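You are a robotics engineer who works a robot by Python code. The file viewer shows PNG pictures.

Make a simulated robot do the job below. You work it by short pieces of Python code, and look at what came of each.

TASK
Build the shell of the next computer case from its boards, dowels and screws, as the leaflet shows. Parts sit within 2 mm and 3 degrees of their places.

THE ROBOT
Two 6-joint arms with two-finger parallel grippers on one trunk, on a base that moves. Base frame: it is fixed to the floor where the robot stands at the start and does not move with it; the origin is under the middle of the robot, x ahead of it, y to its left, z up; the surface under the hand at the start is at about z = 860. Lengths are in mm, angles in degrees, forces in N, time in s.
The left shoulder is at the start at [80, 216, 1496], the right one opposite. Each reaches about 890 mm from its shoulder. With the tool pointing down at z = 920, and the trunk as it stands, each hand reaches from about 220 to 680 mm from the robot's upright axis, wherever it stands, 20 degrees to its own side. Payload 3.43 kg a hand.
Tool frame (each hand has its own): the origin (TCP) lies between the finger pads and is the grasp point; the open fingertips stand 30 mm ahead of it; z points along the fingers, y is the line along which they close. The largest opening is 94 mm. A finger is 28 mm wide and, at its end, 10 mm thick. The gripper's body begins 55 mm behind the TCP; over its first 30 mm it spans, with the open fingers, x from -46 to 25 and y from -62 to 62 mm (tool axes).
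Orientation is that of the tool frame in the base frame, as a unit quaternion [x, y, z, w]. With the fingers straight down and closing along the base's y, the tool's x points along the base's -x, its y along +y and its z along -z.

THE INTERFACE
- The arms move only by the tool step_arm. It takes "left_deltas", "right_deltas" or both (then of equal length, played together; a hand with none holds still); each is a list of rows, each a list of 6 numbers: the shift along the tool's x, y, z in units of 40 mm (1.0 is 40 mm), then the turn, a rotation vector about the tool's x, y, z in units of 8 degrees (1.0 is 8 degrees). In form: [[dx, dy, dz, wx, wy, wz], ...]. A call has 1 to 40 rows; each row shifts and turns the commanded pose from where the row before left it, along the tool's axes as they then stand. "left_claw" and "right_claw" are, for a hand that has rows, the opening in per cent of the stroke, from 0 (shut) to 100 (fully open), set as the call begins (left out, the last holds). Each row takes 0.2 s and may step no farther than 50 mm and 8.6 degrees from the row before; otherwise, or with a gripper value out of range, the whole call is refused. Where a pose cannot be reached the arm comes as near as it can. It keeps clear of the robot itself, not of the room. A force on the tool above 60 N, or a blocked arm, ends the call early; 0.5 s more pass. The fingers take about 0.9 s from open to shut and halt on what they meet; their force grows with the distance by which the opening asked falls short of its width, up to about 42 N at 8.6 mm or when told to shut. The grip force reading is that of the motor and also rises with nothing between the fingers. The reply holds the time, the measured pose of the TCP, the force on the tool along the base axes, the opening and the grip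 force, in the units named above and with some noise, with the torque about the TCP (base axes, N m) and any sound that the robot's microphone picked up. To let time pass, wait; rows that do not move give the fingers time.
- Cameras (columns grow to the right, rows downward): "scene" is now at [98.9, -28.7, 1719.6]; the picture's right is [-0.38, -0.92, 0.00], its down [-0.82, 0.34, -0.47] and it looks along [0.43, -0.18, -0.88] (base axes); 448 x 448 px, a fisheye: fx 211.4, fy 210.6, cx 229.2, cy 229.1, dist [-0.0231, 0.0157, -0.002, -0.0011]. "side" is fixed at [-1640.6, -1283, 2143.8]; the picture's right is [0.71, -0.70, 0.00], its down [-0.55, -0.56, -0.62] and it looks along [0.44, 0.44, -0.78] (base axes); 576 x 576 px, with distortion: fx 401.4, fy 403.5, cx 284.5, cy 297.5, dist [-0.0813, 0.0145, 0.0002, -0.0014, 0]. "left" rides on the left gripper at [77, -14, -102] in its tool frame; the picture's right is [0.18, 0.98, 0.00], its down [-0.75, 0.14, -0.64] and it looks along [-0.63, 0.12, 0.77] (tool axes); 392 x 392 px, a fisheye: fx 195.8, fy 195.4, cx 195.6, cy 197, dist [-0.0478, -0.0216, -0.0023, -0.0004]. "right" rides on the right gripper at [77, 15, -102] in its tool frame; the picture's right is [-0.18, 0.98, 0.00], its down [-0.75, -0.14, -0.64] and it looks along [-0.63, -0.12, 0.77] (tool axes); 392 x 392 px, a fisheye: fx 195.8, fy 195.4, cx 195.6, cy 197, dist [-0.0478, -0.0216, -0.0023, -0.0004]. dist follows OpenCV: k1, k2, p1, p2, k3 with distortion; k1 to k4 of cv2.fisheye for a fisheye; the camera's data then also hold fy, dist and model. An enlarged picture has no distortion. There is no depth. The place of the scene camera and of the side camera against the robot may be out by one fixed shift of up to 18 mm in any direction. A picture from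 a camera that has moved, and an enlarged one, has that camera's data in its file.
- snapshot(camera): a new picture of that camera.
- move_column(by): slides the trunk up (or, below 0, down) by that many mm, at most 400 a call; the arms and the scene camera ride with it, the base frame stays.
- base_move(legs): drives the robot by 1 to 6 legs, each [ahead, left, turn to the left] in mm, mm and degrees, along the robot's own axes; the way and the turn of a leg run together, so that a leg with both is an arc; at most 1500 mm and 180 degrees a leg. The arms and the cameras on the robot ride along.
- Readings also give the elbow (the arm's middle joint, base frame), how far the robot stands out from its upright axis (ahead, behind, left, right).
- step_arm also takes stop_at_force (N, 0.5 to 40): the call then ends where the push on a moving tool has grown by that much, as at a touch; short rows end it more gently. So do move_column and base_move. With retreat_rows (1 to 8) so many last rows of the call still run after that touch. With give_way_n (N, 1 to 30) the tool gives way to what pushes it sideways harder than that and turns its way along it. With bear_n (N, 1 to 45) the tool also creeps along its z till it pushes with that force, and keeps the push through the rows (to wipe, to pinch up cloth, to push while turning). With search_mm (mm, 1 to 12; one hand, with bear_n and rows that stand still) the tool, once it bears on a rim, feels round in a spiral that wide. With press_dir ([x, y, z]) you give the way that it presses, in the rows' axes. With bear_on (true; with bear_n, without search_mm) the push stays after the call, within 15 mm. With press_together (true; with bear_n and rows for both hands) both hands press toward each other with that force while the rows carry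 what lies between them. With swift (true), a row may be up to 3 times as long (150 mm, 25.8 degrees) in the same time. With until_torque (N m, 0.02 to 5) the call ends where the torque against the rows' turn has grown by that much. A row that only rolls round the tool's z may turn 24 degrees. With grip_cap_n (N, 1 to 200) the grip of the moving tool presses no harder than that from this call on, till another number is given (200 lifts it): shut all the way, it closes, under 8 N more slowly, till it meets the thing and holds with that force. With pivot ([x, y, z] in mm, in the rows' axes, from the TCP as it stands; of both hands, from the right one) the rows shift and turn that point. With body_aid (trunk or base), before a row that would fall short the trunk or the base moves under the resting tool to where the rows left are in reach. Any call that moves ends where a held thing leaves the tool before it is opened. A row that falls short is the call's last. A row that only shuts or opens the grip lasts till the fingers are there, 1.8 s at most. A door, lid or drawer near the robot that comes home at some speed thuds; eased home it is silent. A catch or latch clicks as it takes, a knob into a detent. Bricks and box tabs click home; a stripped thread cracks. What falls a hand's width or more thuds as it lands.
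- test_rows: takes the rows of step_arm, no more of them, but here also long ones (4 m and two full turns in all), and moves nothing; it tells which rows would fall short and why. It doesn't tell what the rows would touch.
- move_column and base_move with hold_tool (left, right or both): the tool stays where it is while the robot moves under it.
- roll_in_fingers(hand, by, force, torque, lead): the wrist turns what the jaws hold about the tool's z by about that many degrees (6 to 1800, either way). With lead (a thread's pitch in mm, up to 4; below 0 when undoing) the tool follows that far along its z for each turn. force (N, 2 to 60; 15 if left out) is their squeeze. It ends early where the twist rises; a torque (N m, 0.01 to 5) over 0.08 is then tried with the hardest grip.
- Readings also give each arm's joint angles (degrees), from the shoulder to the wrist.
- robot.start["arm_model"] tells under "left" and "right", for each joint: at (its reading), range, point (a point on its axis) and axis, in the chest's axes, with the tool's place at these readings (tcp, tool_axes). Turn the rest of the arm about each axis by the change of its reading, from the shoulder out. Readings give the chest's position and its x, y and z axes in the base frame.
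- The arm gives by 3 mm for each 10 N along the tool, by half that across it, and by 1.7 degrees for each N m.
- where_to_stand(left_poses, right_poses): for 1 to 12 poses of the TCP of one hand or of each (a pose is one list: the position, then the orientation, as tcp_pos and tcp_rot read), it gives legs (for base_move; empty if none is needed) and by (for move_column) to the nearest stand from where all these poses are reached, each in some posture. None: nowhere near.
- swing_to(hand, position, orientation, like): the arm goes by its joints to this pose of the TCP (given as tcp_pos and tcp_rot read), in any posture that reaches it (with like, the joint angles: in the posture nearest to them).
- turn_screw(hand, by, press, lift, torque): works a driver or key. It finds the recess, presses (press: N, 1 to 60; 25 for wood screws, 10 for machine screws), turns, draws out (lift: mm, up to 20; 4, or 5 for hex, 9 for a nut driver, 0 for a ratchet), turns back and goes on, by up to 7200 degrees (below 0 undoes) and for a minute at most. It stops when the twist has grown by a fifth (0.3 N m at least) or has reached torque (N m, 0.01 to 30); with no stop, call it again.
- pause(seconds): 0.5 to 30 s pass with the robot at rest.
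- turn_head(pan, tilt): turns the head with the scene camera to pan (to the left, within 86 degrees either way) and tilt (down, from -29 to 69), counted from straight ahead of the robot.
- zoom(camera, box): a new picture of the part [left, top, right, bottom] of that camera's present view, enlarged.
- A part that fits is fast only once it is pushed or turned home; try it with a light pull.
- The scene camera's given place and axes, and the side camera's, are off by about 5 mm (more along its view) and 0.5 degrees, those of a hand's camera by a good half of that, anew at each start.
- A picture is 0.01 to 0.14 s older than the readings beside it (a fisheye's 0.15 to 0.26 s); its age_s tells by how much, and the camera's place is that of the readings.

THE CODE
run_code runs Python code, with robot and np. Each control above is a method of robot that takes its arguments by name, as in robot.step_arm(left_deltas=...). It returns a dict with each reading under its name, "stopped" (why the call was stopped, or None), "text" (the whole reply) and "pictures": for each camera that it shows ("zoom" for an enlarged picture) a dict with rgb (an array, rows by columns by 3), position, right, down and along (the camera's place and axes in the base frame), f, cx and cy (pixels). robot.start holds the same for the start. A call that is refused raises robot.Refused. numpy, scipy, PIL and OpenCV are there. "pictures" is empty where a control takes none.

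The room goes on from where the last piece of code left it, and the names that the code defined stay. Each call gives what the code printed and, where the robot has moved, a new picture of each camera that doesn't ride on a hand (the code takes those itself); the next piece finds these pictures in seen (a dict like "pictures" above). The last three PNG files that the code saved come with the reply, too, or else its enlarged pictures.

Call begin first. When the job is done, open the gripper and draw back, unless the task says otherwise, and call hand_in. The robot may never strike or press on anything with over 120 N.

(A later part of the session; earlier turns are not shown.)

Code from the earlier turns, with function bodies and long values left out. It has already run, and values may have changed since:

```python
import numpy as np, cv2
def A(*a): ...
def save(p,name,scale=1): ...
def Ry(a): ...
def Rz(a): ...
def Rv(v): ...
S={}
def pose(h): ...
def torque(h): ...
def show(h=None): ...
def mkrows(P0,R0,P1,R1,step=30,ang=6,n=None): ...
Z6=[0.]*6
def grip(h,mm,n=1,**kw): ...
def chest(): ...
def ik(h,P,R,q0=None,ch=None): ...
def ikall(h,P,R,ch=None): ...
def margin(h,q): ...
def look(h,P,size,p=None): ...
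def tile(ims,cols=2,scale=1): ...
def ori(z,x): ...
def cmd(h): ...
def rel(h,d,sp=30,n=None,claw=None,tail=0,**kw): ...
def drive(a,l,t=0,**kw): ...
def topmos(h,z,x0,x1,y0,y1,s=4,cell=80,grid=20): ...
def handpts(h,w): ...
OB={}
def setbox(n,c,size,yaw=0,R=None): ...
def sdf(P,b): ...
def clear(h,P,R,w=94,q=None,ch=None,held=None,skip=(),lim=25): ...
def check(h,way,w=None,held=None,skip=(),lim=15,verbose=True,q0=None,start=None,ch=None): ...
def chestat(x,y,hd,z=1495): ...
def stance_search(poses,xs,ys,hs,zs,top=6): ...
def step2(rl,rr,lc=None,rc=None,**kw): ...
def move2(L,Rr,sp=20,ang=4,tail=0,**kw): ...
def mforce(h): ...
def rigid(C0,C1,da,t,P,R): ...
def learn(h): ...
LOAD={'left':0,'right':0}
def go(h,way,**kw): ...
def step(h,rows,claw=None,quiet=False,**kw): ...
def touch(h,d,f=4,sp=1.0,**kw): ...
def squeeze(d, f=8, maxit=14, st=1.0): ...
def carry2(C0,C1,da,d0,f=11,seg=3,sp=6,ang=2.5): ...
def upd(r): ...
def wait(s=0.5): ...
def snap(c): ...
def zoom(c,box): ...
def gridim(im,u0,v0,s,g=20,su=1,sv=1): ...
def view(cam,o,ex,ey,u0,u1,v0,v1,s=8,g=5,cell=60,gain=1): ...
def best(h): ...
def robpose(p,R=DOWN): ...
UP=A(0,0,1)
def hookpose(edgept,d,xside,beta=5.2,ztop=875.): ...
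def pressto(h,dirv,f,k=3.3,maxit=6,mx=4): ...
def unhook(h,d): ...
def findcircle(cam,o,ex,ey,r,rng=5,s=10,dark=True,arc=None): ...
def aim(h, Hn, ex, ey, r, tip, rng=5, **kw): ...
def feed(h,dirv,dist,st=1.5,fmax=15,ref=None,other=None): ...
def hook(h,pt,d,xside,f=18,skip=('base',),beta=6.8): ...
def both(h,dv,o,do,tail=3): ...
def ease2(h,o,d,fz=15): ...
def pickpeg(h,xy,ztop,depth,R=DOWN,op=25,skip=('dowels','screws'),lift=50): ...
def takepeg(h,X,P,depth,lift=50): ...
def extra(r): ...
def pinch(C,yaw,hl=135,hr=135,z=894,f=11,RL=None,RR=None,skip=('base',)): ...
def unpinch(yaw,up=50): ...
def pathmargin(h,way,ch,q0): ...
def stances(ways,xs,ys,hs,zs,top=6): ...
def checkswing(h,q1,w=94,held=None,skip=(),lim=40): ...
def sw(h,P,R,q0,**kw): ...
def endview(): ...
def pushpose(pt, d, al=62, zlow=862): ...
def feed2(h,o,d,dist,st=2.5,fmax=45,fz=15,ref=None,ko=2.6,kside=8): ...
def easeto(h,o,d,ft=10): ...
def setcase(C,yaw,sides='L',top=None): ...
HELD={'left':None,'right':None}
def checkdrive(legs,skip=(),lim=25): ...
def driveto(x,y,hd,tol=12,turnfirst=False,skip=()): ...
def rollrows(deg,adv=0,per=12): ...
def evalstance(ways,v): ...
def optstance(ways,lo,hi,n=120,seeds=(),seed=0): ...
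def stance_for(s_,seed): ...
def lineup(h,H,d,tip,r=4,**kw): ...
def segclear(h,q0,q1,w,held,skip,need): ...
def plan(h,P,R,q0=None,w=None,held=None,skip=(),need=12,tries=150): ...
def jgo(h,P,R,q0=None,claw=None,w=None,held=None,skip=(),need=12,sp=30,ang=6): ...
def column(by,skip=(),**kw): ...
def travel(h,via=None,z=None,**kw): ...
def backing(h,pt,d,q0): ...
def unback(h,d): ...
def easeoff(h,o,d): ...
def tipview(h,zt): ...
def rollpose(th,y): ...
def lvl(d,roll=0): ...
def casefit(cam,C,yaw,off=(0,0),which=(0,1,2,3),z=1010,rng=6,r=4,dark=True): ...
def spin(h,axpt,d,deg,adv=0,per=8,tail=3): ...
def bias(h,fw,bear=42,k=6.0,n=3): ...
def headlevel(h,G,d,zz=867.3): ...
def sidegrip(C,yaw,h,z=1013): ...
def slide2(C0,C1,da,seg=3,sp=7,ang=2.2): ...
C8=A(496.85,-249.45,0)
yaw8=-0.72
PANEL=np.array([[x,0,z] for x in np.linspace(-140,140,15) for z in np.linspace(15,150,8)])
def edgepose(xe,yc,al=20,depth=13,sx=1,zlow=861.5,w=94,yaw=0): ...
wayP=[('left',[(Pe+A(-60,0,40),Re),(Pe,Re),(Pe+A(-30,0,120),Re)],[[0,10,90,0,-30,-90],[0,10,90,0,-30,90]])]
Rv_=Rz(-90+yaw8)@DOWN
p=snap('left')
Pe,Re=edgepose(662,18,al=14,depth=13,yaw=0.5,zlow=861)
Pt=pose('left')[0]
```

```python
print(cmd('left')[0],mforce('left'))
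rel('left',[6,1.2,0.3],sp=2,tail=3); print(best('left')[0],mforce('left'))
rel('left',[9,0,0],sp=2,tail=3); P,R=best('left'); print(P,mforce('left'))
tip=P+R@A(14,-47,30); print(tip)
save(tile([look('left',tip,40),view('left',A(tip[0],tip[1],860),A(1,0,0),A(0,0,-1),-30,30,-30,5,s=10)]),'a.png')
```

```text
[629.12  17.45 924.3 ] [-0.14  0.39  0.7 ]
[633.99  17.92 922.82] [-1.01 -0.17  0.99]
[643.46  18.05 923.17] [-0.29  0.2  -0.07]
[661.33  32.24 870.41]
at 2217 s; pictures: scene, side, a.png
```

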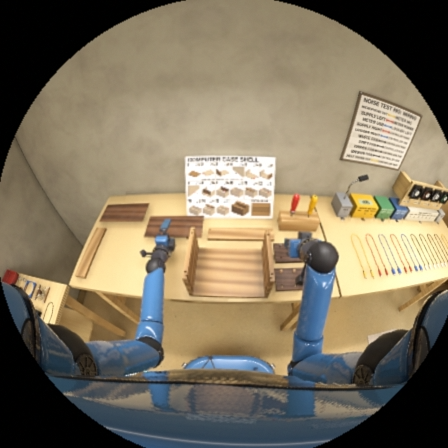

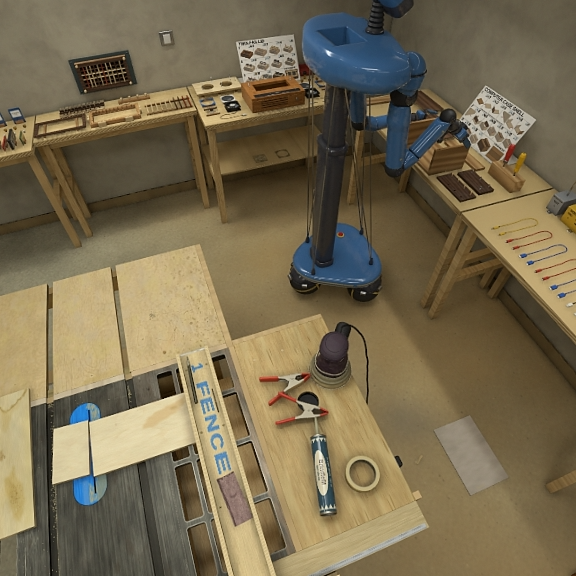

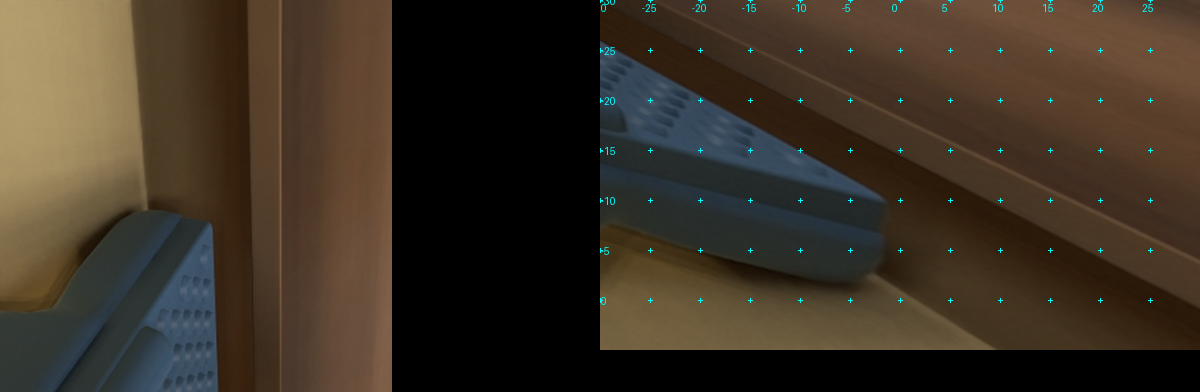

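```python
rel('left',[16,0,0],sp=2,tail=3); P,R=best('left'); print(P,mforce('left'))
tip=P+R@A(14,-47,30); print(tip)
save(tile([look('left',tip,60),look('scene',A(720,18,880),330)]),'a.png')
```

```text
[658.37  17.64 923.16] [ 0.07 -0.39  0.72]
[676.26  31.7  870.37]
at 2220 s; pictures: scene, side, a.png
```

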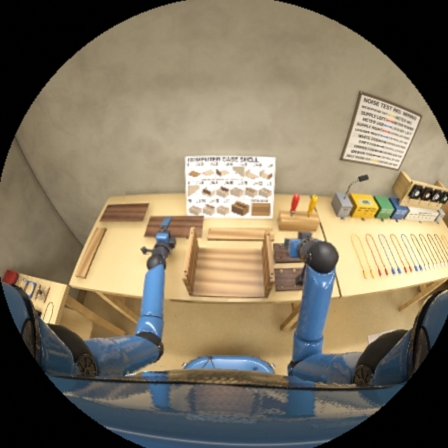

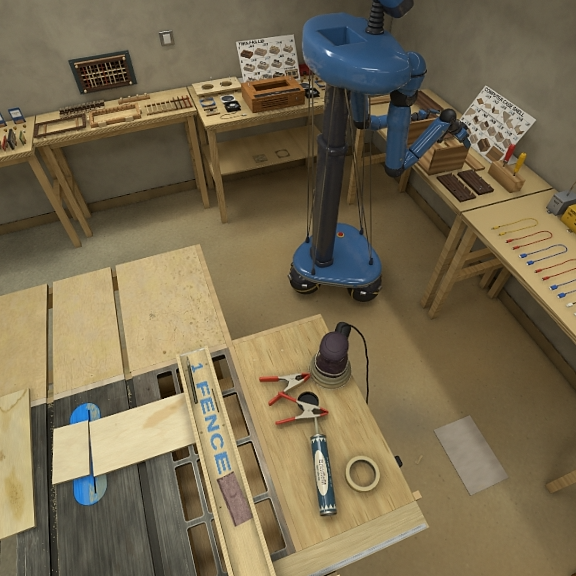

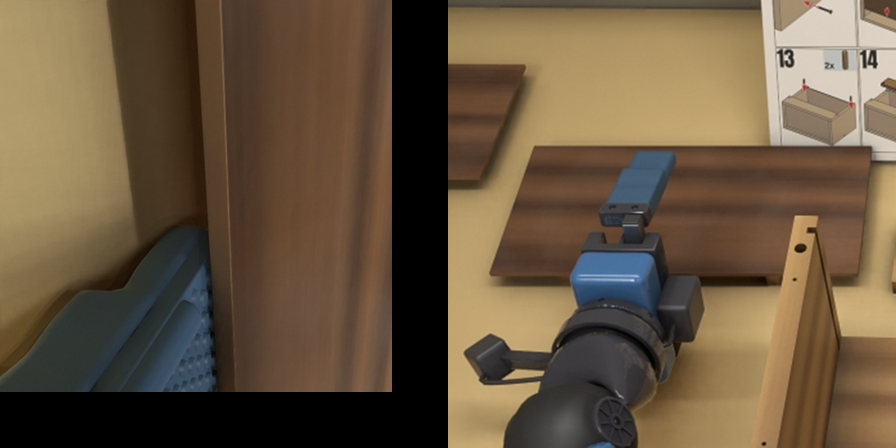

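```python
ims=[]
for w in (86,76,64,52,40):
    grip('left',w,n=1)
P,R=best('left'); print(P,S['left_width'],mforce('left'))
save(tile([look('left',P+R@A(14,-20,30),70),look('scene',A(720,18,880),330)]),'a.png')
```

```text
[658.92  18.35 922.85] 40.4 [-0.27 -0.06 -0.2 ]
at 2225 s; pictures: scene, side, a.png
```

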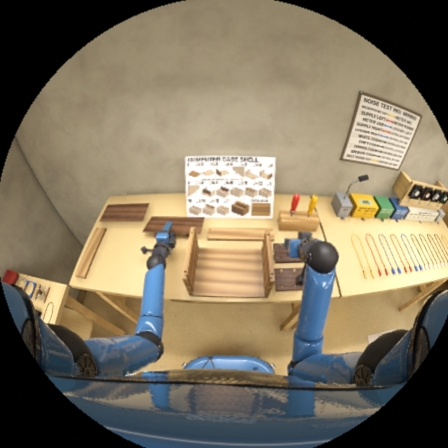

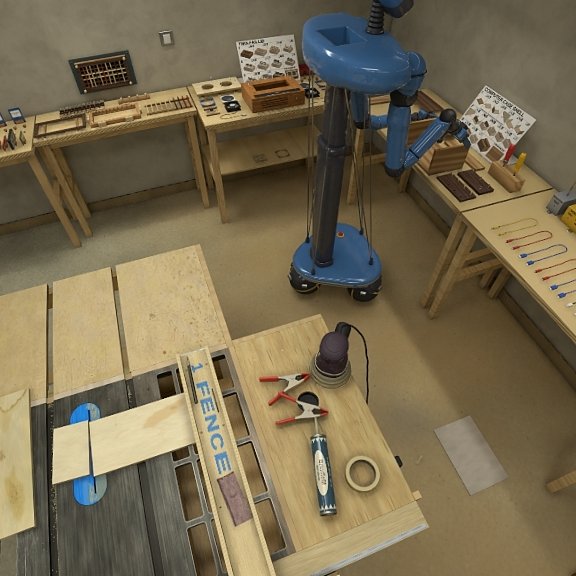

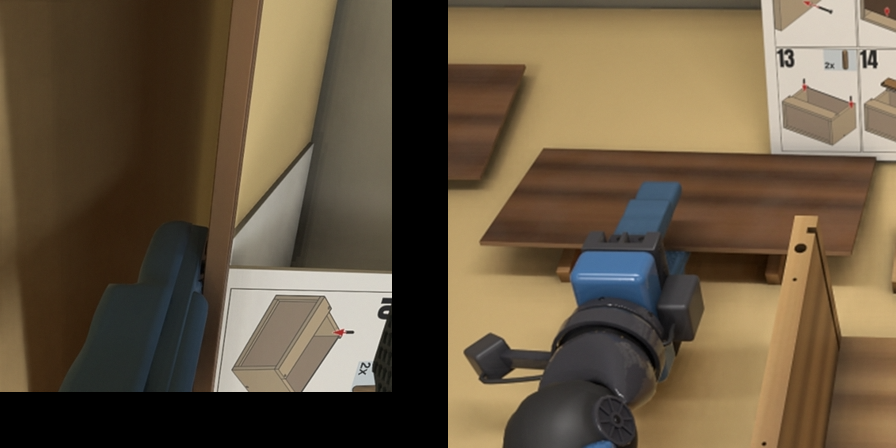

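```python
p=snap('left'); save(tile([p,look('left',A(760,-100,880),150,p),look('left',A(740,150,880),150,p)],3),'a.png')
save(view('scene',P+R@A(0,-18,0),-R[:,0],-R[:,2],-170,170,-170,10,s=3.5,g=10),'b.png')
save(tile([look('side',A(730,18,880),500),look('right',A(730,-60,880),300)]),'c.png')
```

```text
at 2225 s; pictures: a.png, b.png, c.png
```

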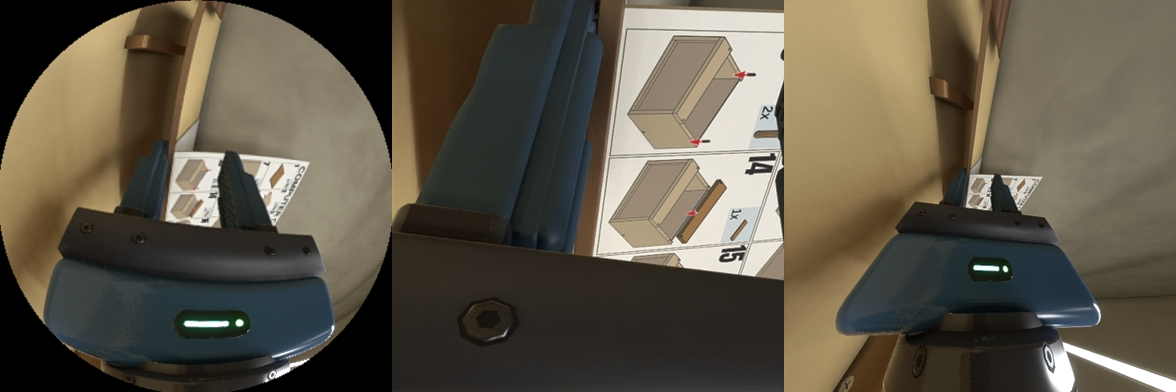

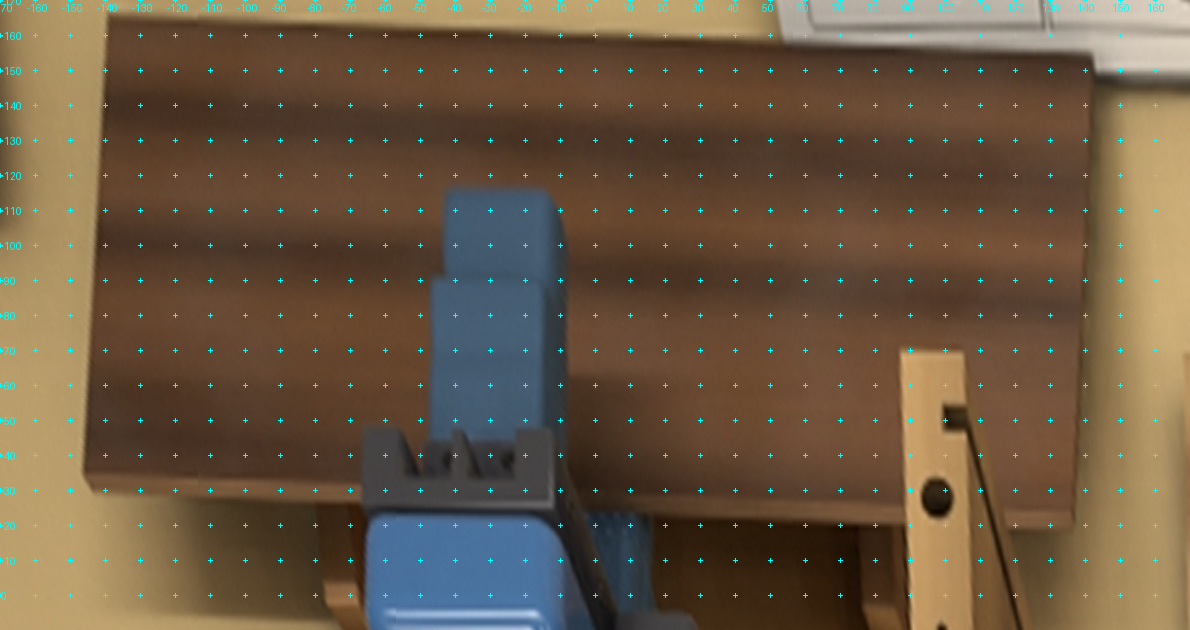

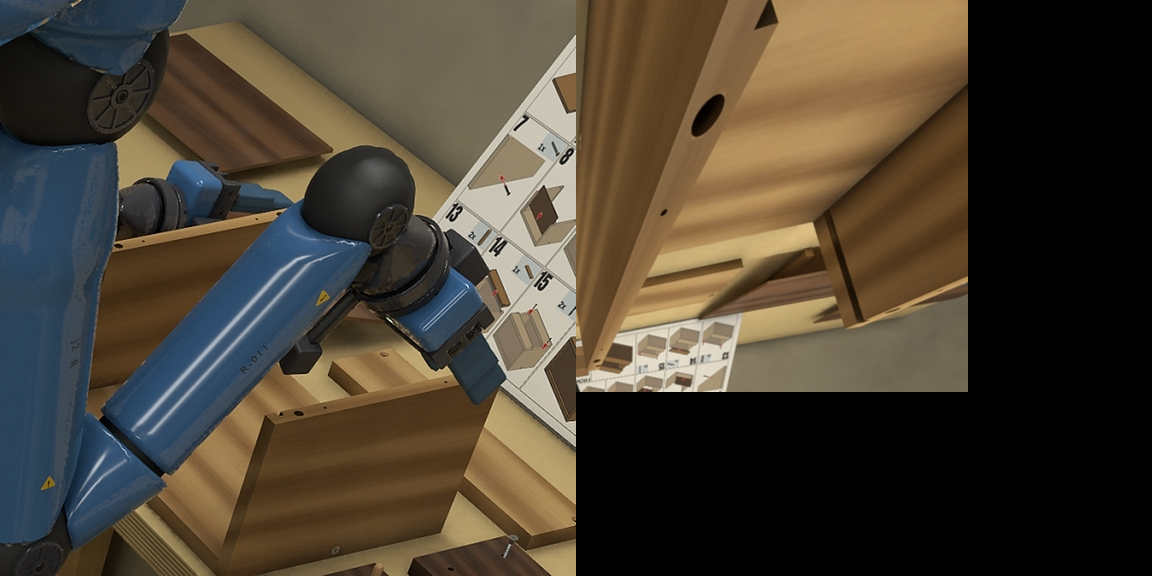

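```python
u=cmd('left')[1][:,1]
for w in (30,20,11):
    rel('left',A(-1.6,0,-1.8),claw=w/0.94,n=1)
grip('left',0,n=3); wait(); show('left')
P,R=best('left')
save(tile([look('left',P+R@A(14,0,30),70),look('scene',A(720,18,880),330)]),'a.png')
```

```text
left P [653.1  18.5 917.3] x [-0.002  1.    -0.   ] z [ 0.971  0.002 -0.237] F [ 0.8  0.1 -0.9] T [ 0.04  0.06 -0.03] w 3.1 g 41.9 q [   7    8   78   35  -12 -126]
at 2229 s; pictures: scene, side, a.png
```

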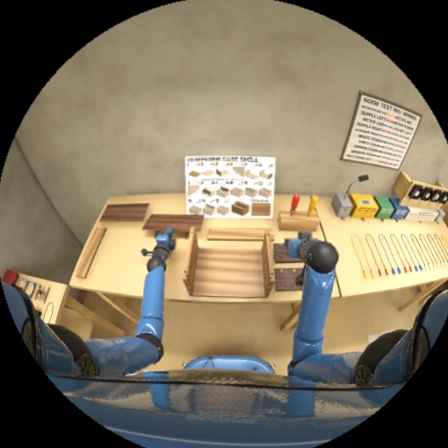

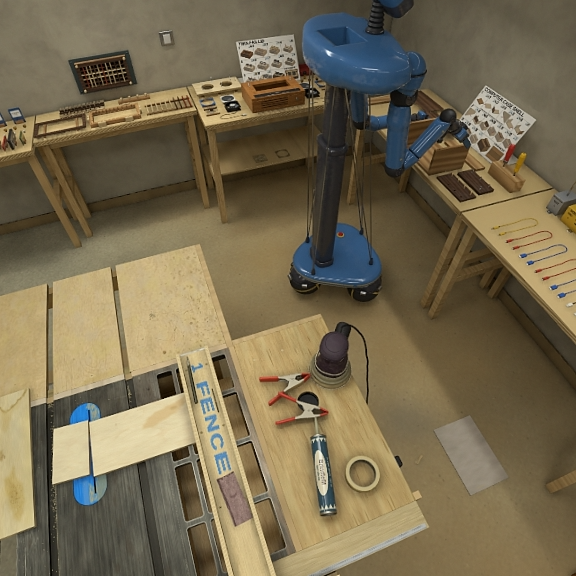

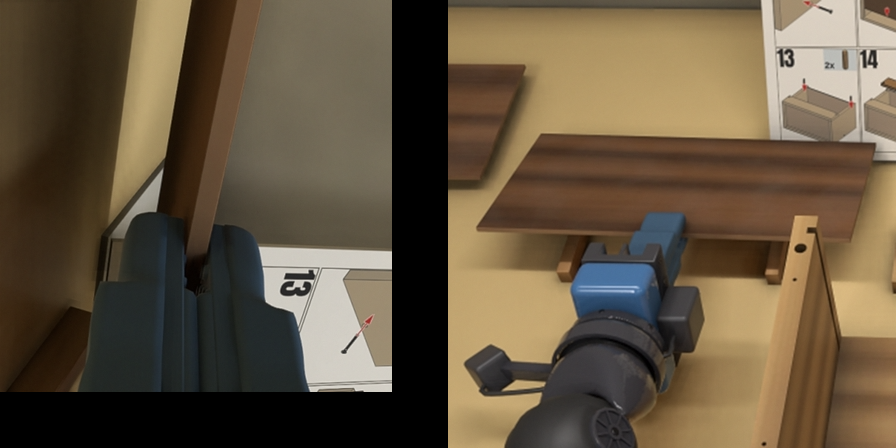

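```python
PN=OB.pop('panelN'); setbox('battenN',(729,18,867),[130,175,14]); HELD['left']=PANEL; LOAD['left']=1.5
rel('left',[-12,0,25],sp=5,stop_at_force=6,tail=1); 
P,R=cmd('left'); go('left',[(P+A(-12,0,150),Ry(12)@R)],held=PANEL,sp=12); show('left')
column(1496-chest()[0][2]); travel('right',z=1170)
P,R=best('left')
save(view('scene',P+R@A(0,2,0),-R[:,0],-R[:,2],-160,160,-170,10,s=3.5,g=10),'b.png')
```

```text
left path margin 34, end [  7.  12. 113.   7. -61. -97.] {}
left P [ 628.7   17.7 1094.3] x [-0.004  1.     0.004] z [ 0.902  0.006 -0.433] F [ 1.   0.3 -1.3] T [-0.    0.1   0.01] w 3.1 g 42.1 q [  7  12 113   7 -61 -97]
  chest [ -21.55 -249.27 1495.1 ] None 
  jgo right 2 pts; q [  0.  -4. 136.   0. -86.  -0.] err [-0.7 -0.4 -1.8]
at 2237 s; pictures: scene, side, b.png
```

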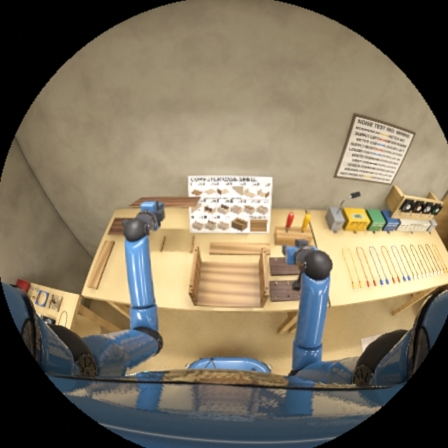

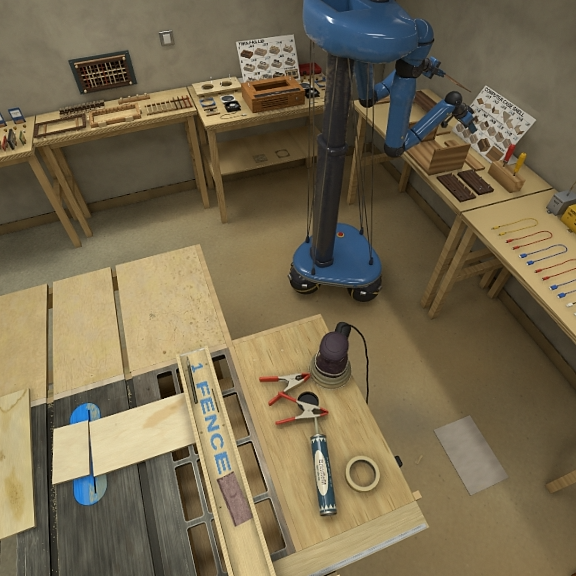

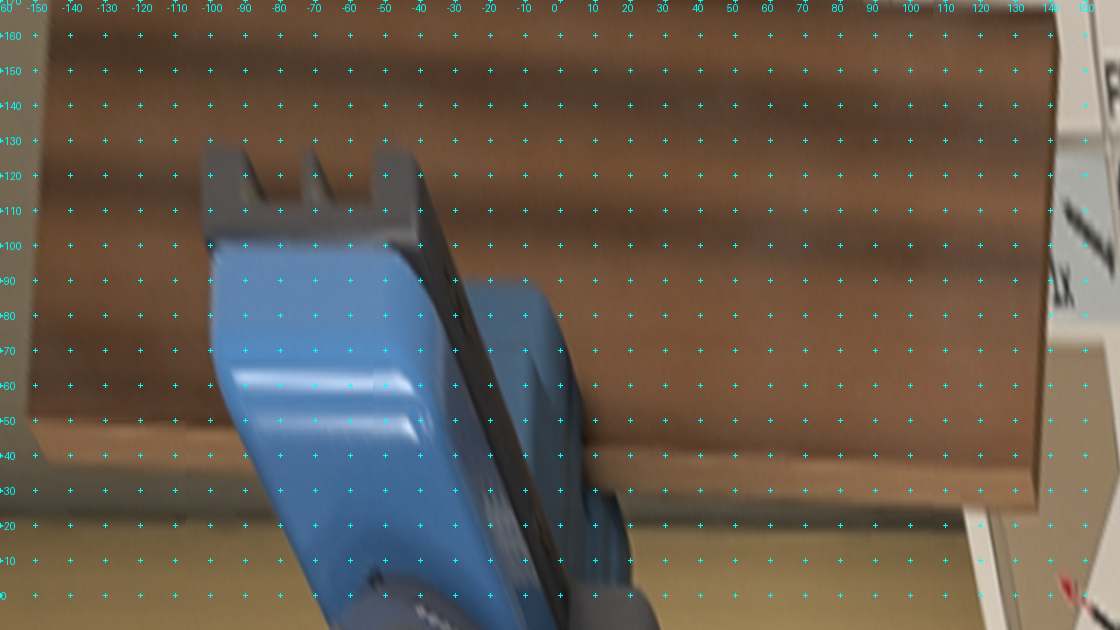

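```python
G8=C8+Rz(yaw8)@A(-98,0,0); print(G8)
wayI=[('left',[(G8+UP*1185,Rv_),(G8+UP*1025,Rv_)],[[0,40,50,0,-100,-90]])]
for x in (-280,-295,-305,-315): 
    m,Q=evalstance(wayI,(x,-470,0,1496)); print(x,m,None if Q is None else [q.round(0) for q in Q[0]])
drive(-280,0); driveto(-303,-470,0,tol=6)
jgo('left',G8+UP*1190,Rv_,[0,53,58,0,-111,-90],held=PANEL,sp=20,ang=4); show('left')
P,R=best('left')
save(view('scene',P-R[:,1]*2,-R[:,0],R[:,2],-160,160,-10,200,s=3.5,g=10),'b.png')
```

```text
[ 398.86 -248.22    0.  ]
-280 -1 None
-295 2.075939487218548 [array([   1.,   52.,   61.,   -0., -113.,  -91.]), array([   1.,   52.,   61.,   -0., -113.,  -91.]), array([  1.,  50.,  36.,  -0., -86., -91.])]
-305 4.175807144070362 [array([   1.,   54.,   57.,   -0., -111.,  -91.]), array([   1.,   54.,   57.,   -0., -111.,  -91.]), array([  1.,  54.,  27.,  -0., -81., -91.])]
-315 -1 None
  base [-289.8 -253.2    0.6] None 
  base [-307.8 -468.5    0.5]
  jgo left 3 pts; q [   0.   55.   56.    0. -111.  -92.] err [-0.2  3.4 -0.5]
left P [ 398.6 -244.8 1189.5] x [ 0.013  1.    -0.002] z [-0.001 -0.002 -1.   ] F [-0.3  0.5 -0.4] T [-0.03  0.02  0.01] w 3.1 g 42.1 q [   0   55   56    0 -111  -92]
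at 2249 s; pictures: scene, side, b.png
```

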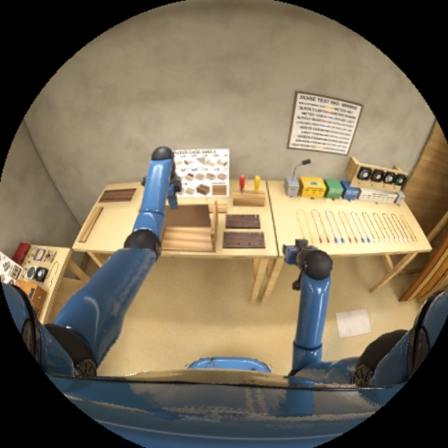

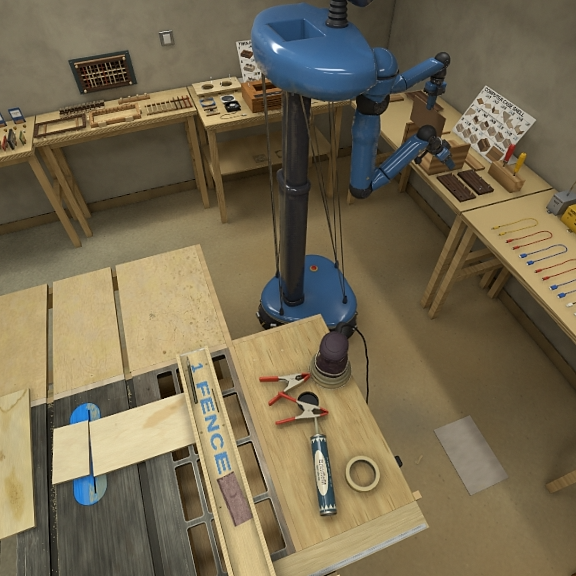

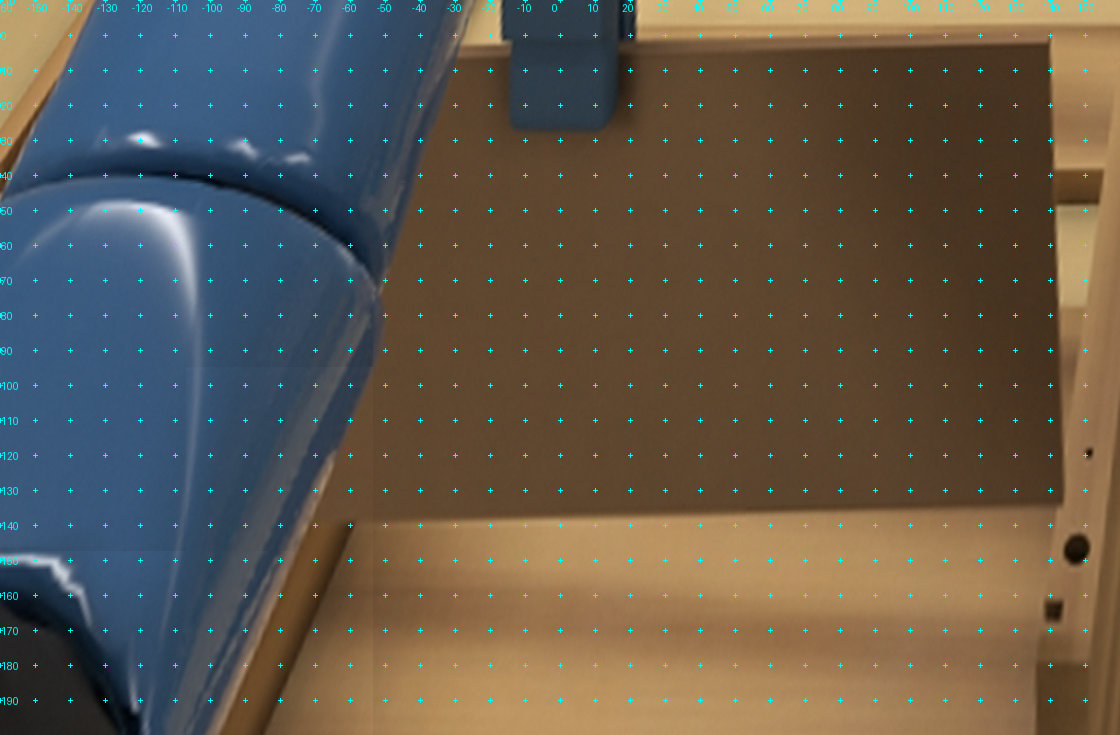

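```python
ex8=Rz(yaw8)@A(1,0,0); ey8=Rz(yaw8)@A(0,1,0)
GR=G8-ey8*140.6+UP*1010; GL=G8+ey8*140.6+UP*1010
def obspose(T,az,pitch,dist=110):
    z=Rz(az)@A(np.cos(np.radians(pitch)),0,-np.sin(np.radians(pitch))); return T-z*dist,ori(z,UP)
Po,Ro=obspose(GR,85,20); print([ (q.round(0),clear('right',Po,Ro,94,q)) for q in ikall('right',Po,Ro)])
P,R=best('left')
save(tile([look('left',GL+UP*15,90),view('left',P+R@A(140,0,150),R[:,1],-R[:,0],-15,15,-20,20,s=10)]),'a.png')
```

```text
[]
at 2249 s; pictures: a.png
```

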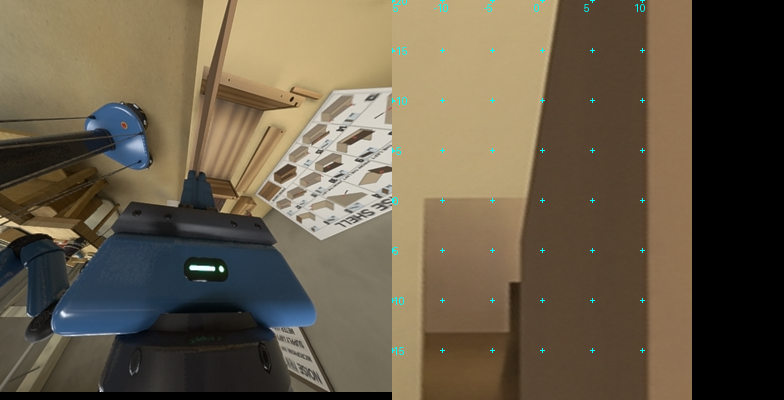

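```python
def obssearch(h,T,azs,pits,dists,rolls=(0,),q0s=None,top=8):
    out=[]
    for az in azs:
      for pt in pits:
        for ds in dists:
          for ro in rolls:
            P,R=obspose(T,az,pt,ds); R=R@Rz(ro); cam=P+R@A(77,15 if h=='right' else -14,-102)
            for q0 in q0s or ([0,30,70,60,-70,0],[0,30,70,0,-50,0],[0,30,70,-60,-70,0]):
                q,e=ik(h,P,R,q0)
                if e<1 and margin(h,q)>6 and q[2]>22:
                    cl=clear(h,P,R,94,q)
                    if not cl or min(cl.values())>14: out.append((az,pt,ds,ro,(cam-T).round(0),q.round(0)))
                    break
    return out
o=obssearch('right',GR,(40,55,70),(15,30,45),(70,110),(0,40))
for k in o: print(k)
```

```text
(40, 15, 70, 0, array([-102., -105.,  119.]), array([-16.,  14.,  69.,  68., -25., 108.]))
(40, 15, 70, 40, array([ -78., -145.,   92.]), array([-16.,  14.,  69.,  68., -25., 148.]))
(40, 15, 110, 0, array([-132., -130.,  129.]), array([-14.,   8.,  80.,  62., -28., 114.]))
(40, 15, 110, 40, array([-108., -170.,  103.]), array([-14.,   8.,  80.,  62., -28., 154.]))
(40, 30, 70, 0, array([-75., -82., 153.]), array([-17.,  17.,  77.,  30., -40., 145.]))
(40, 30, 70, 40, array([ -56., -127.,  129.]), array([ -17.,   17.,   77., -150.,   40.,    5.]))
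(40, 30, 110, 0, array([-102., -105.,  173.]), array([-16.,  12.,  88.,  29., -46., 147.]))
(40, 30, 110, 40, array([ -83., -149.,  149.]), array([ -16.,   12.,   88., -151.,   46.,    7.]))
(40, 45, 70, 0, array([-42., -55., 176.]), array([-19.,  25.,  76.,  17., -59., 157.]))
(40, 45, 70, 40, array([ -27., -102.,  157.]), array([ -19.,   25.,   76.,   17.,  -59., -163.]))
(40, 45, 110, 0, array([-63., -73., 204.]), array([-18.,  21.,  87.,  16., -66., 158.]))
(40, 45, 110, 40, array([ -49., -121.,  185.]), array([ -18.,   21.,   87.,   16.,  -66., -162.]))
(55, 15, 70, 0, array([ -72., -128.,  119.]), array([ -9.,  22.,  58.,  79., -45.,  91.]))
(55, 15, 70, 40, array([ -38., -161.,   92.]), array([ -9.,  22.,  58.,  79., -45., 131.]))
(55, 15, 110, 0, array([ -94., -160.,  129.]), array([ -5.,  16.,  68.,  75., -49.,  96.]))
(55, 15, 110, 40, array([ -60., -192.,  103.]), array([ -5.,  16.,  68.,  75., -49., 136.]))
(55, 30, 70, 0, array([-51., -99., 153.]), array([-11.,  23.,  68.,  49., -52., 119.]))
(55, 30, 70, 40, array([ -21., -137.,  129.]), array([-11.,  23.,  68.,  49., -52., 159.]))
(55, 30, 110, 0, array([ -71., -127.,  173.]), array([ -8.,  19.,  78.,  48., -58., 122.]))
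(55, 30, 110, 40, array([ -41., -165.,  149.]), array([ -8.,  19.,  78.,  48., -58., 162.]))
(55, 45, 70, 0, array([-26., -64., 176.]), array([-14.,  29.,  69.,  30., -64., 135.]))
(55, 45, 70, 40, array([   0., -106.,  157.]), array([ -14.,   29.,   69., -150.,   64.,   -5.]))
(55, 45, 110, 0, array([-42., -87., 204.]), array([-12.,  26.,  79.,  30., -71., 137.]))
(55, 45, 110, 40, array([ -16., -129.,  185.]), array([ -12.,   26.,   79., -150.,   71.,   -3.]))
(70, 15, 70, 0, array([ -36., -143.,  119.]), array([ -4.,  38.,  31.,  84., -62.,  73.]))
(70, 15, 70, 40, array([   5., -165.,   92.]), array([ -4.,  38.,  31.,  84., -62., 113.]))
(70, 15, 110, 0, array([ -49., -179.,  129.]), array([ -1.,  31.,  45.,  79., -67.,  81.]))
(70, 15, 110, 40, array([  -8., -201.,  103.]), array([ -1.,  31.,  45.,  79., -67., 121.]))
(70, 30, 70, 0, array([ -24., -109.,  153.]), array([ -7.,  34.,  50.,  59., -63.,  99.]))
(70, 30, 70, 40, array([  15., -138.,  129.]), array([ -7.,  34.,  50.,  59., -63., 139.]))
(70, 30, 110, 0, array([ -36., -141.,  173.]), array([ -4.,  30.,  61.,  57., -70., 104.]))
(70, 30, 110, 40, array([   3., -170.,  149.]), array([ -4.,  30.,  61.,  57., -70., 144.]))
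(70, 45, 70, 0, array([ -9., -68., 176.]), array([-11.,  37.,  55.,  40., -70., 115.]))
(70, 45, 70, 40, array([  28., -102.,  157.]), array([-11.,  37.,  55.,  40., -70., 155.]))
(70, 45, 110, 0, array([-19., -95., 204.]), array([ -8.,  34.,  66.,  39., -77., 118.]))
(70, 45, 110, 40, array([  18., -129.,  185.]), array([ -8.,  34.,  66.,  39., -77., 158.]))
at 2249 s; pictures: none, as the robot has not moved
```

```python
Po,Ro=obspose(GR,70,30,110); Ro=Ro@Rz(36)
jgo('right',Po,Ro,[-4,30,61,57,-70,140],claw=100)
pr=snap('right'); print(pr['position']-GR)
# right end plane view: u along ex8, v down
im1=view('right',GR,-ex8,-UP,-25,25,-60,15,s=8)
im2=view('right',GR,-ex8,-ey8,-20,20,-40,20,s=10)
save(tile([im1,im2]),'a.png')
```

```text
jgo right 2 pts; q [ -4.  30.  61.  58. -70. 139.] err [-0.2  0.2  0.3]
[   1.55 -165.    152.  ]
at 2256 s; pictures: scene, side, a.png
```

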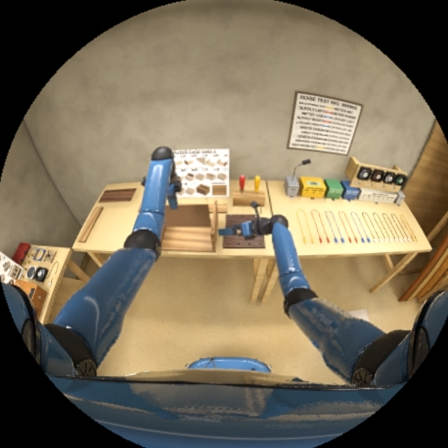

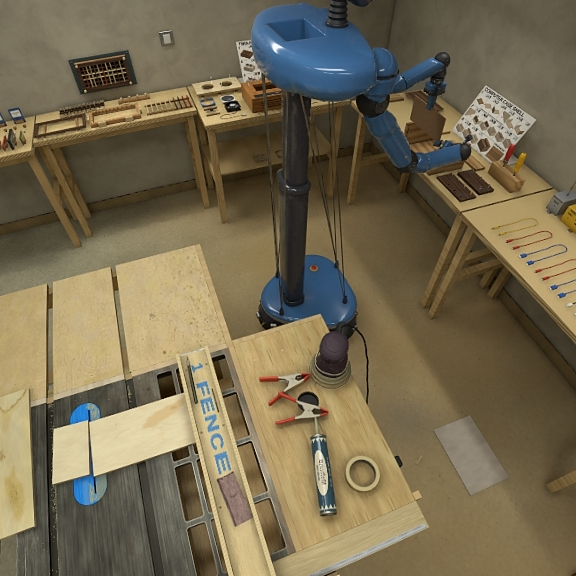

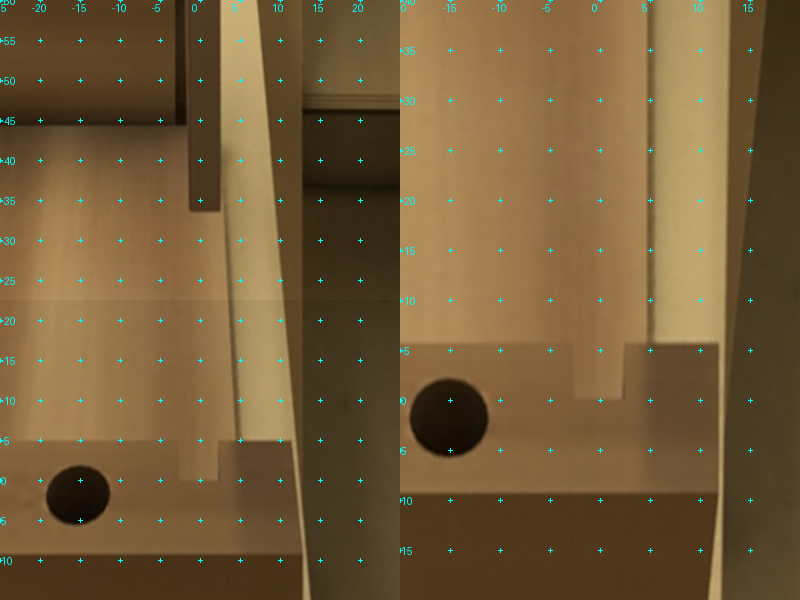

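```python
cL=A(137.3,0,153.3); cR=A(-142.7,0,146)
def ends(GL,GR,h='left',o='right'):
    a=view(h,GL,-ex8,-ey8,-10,10,-8,12,s=20,g=1 if 0 else 2,gain=1.3)
    b=view(o,GR,-ex8,-UP,-10,10,-15,5,s=20,g=2,gain=1.3)
    P,R=best(h); print('  left corner',(np.array([ex8,ey8,UP])@(P+R@cL-GL)).round(1),'right corner',(np.array([ex8,ey8,UP])@(P+R@cR-GR)).round(1),'F',mforce(h).round(1),'T',torque(h).round(2))
    return tile([a,b])
P,R=best('left'); rel('left',GL-ey8*2.5+UP*3.5-(P+R@cL),sp=4,tail=2)
save(ends(GL,GR),'a.png')
```

```text
left corner [ 0.2 -4.3  2.7] right corner [-0.4 -3.1 10.4] F [ 0.3  0.1 -1.6] T [0.01 0.03 0.  ]
at 2258 s; pictures: scene, side, a.png
```

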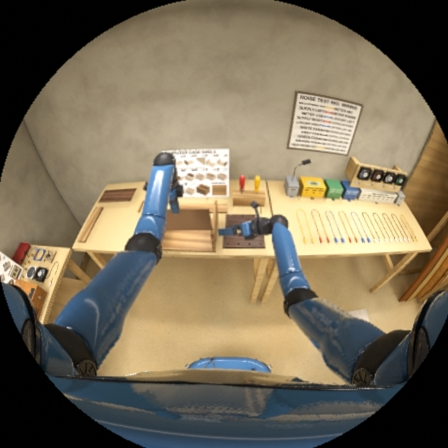

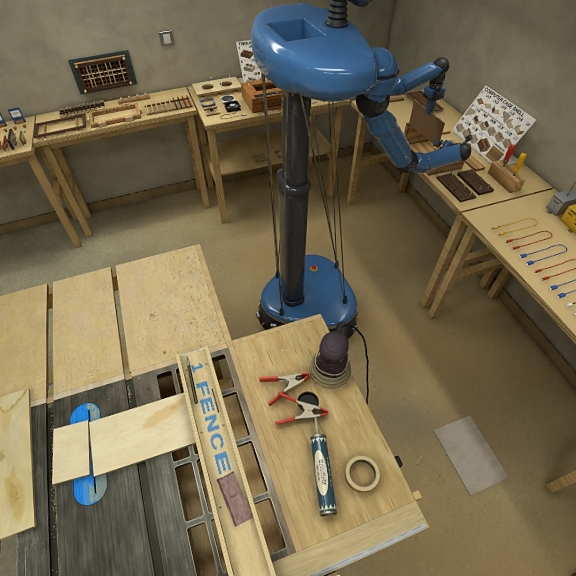

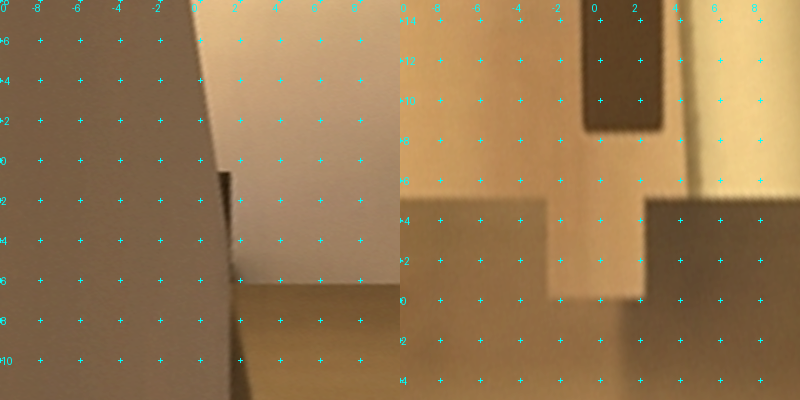

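```python
def adj(h,dl,dr,dy=0,dz=0,tilt=0,about=None):
    P,R=cmd(h); Q=Rz(np.degrees((dr-dl)/280))
    P1=P+ex8*(dl+dr)/2+ey8*dy+UP*dz; R1=Q@R
    if tilt:
        c=P1+R1@about; T=Rv(ex8*tilt); P1=c+T@(P1-c); R1=T@R1
    return step(h,mkrows(P,R,P1,R1,2,0.4)+[Z6]*2)
adj('left',0.45,1.3,dy=1.0)
save(ends(GL,GR),'a.png')
```

```text
left corner [-0.7 -1.8  4.2] right corner [ 1.  -0.6 11.5] F [ 0.1 -0.1 -1.1] T [0.   0.   0.01]
at 2260 s; pictures: scene, side, a.png
```

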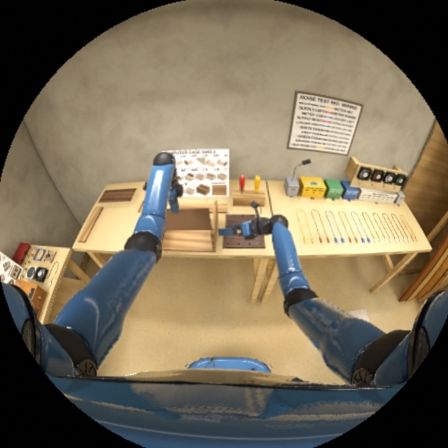

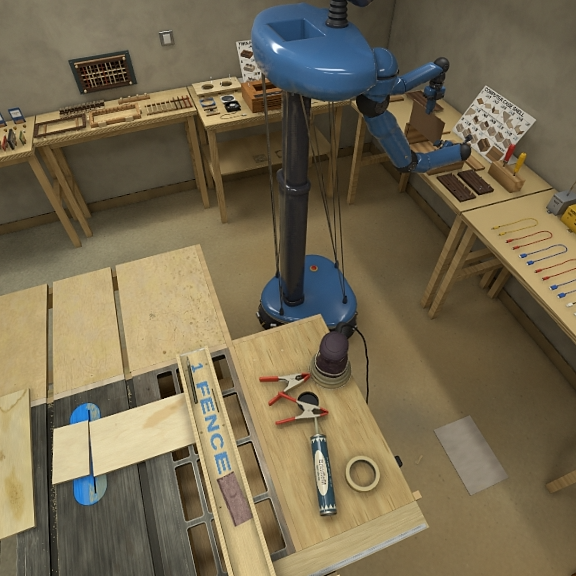

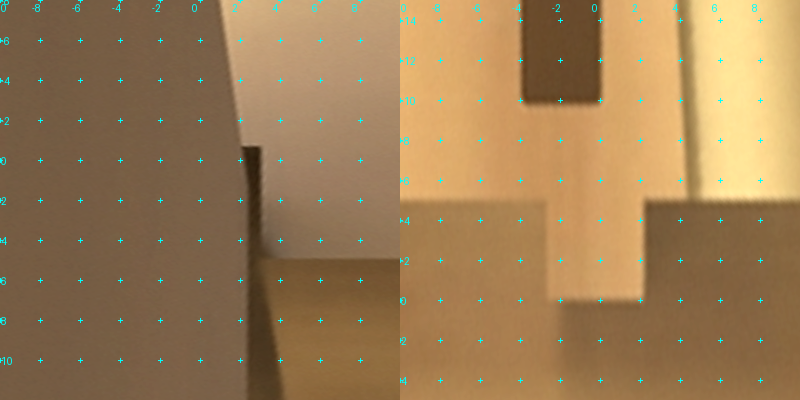

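```python
adj('left',0,-0.8,dz=-5.8)
save(ends(GL,GR),'a.png')
```

```text
left corner [-0.7 -2.2 -1.8] right corner [ 0.8 -1.   5.7] F [ 0.   0.1 -1.5] T [ 0.02 -0.01 -0.02]
at 2261 s; pictures: scene, side, a.png
```

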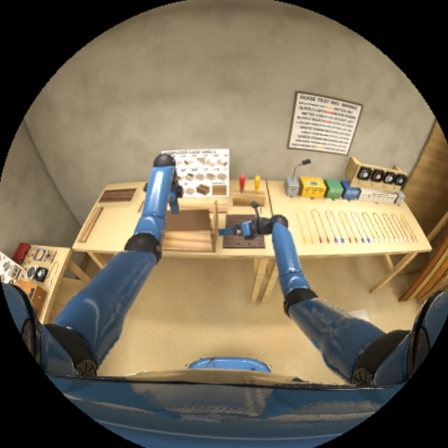

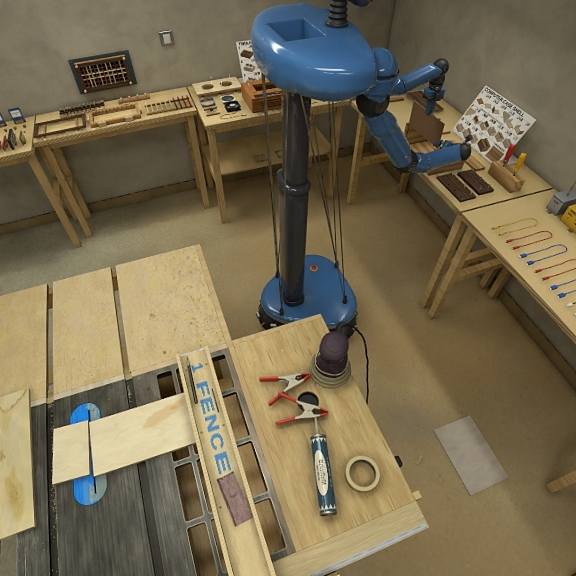

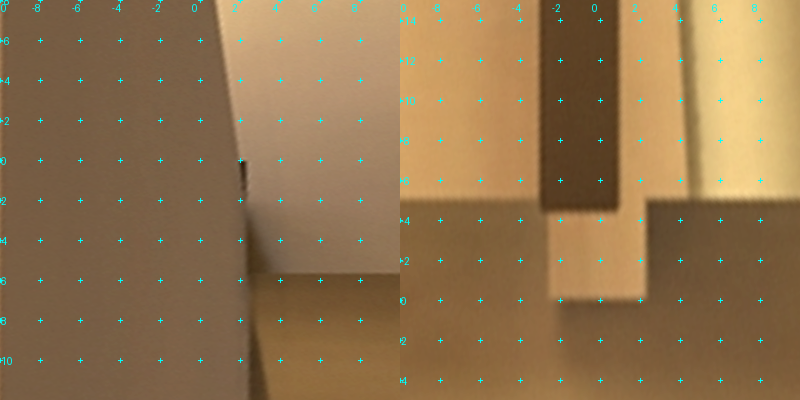

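```python
adj('left',0.2,-0.8,dy=1.6,dz=-2.2)
save(ends(GL,GR),'a.png')
```

```text
left corner [ 1.  -0.5 -4. ] right corner [0.2 0.7 3.7] F [ 0.2  0.3 -1.3] T [-0.   -0.01  0.01]
at 2263 s; pictures: scene, side, a.png
```

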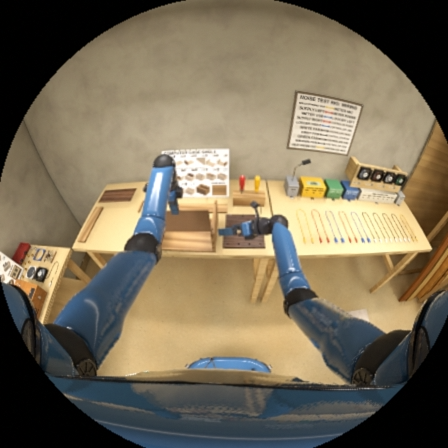

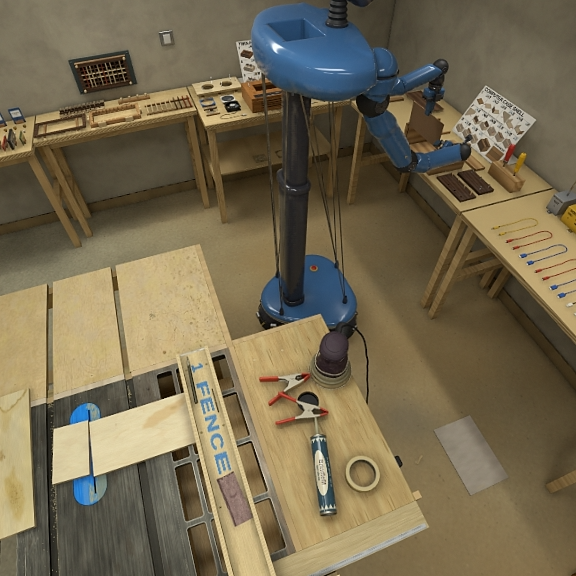

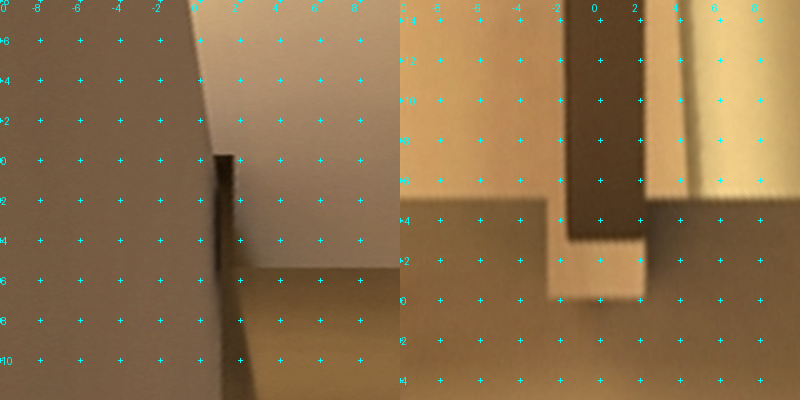

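```python
adj('left',-0.2,0.4,dy=0.2,dz=0,tilt=1.0,about=cL)
save(ends(GL,GR),'a.png')
```

```text
left corner [ 1.  -0.9 -5.5] right corner [ 0.3  0.2 -1.9] F [ 0.6 -0.3 -1.6] T [-0.02 -0.02  0.01]
at 2264 s; pictures: scene, side, a.png
```

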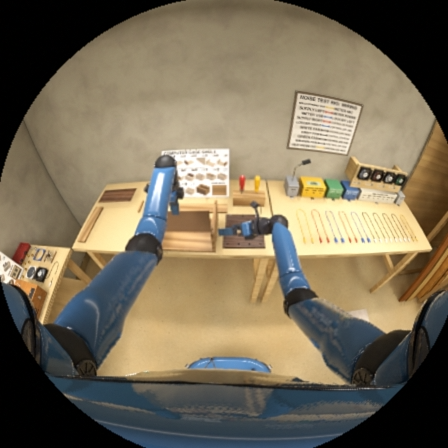

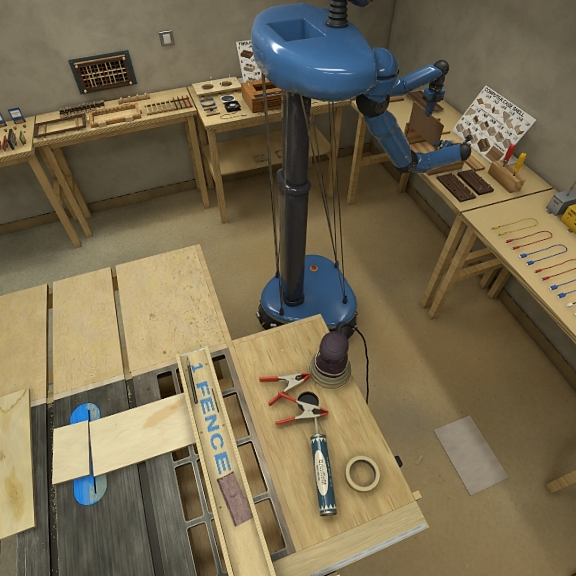

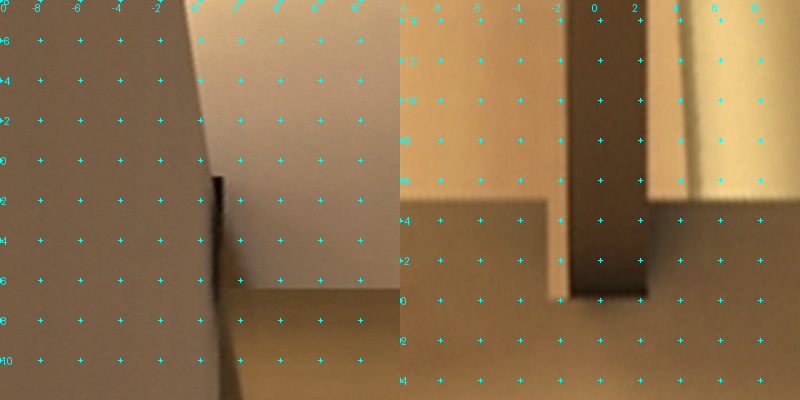

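```python
adj('left',0,0.4,dy=0.1,dz=-4,tilt=0.6,about=cL)
save(ends(GL,GR),'a.png')
```

```text
left corner [ 0.9 -0.5 -8. ] right corner [ 0.5  0.7 -7. ] F [ 0.2  0.2 -1.2] T [-0.04  0.    0.05]
at 2266 s; pictures: scene, side, a.png
```

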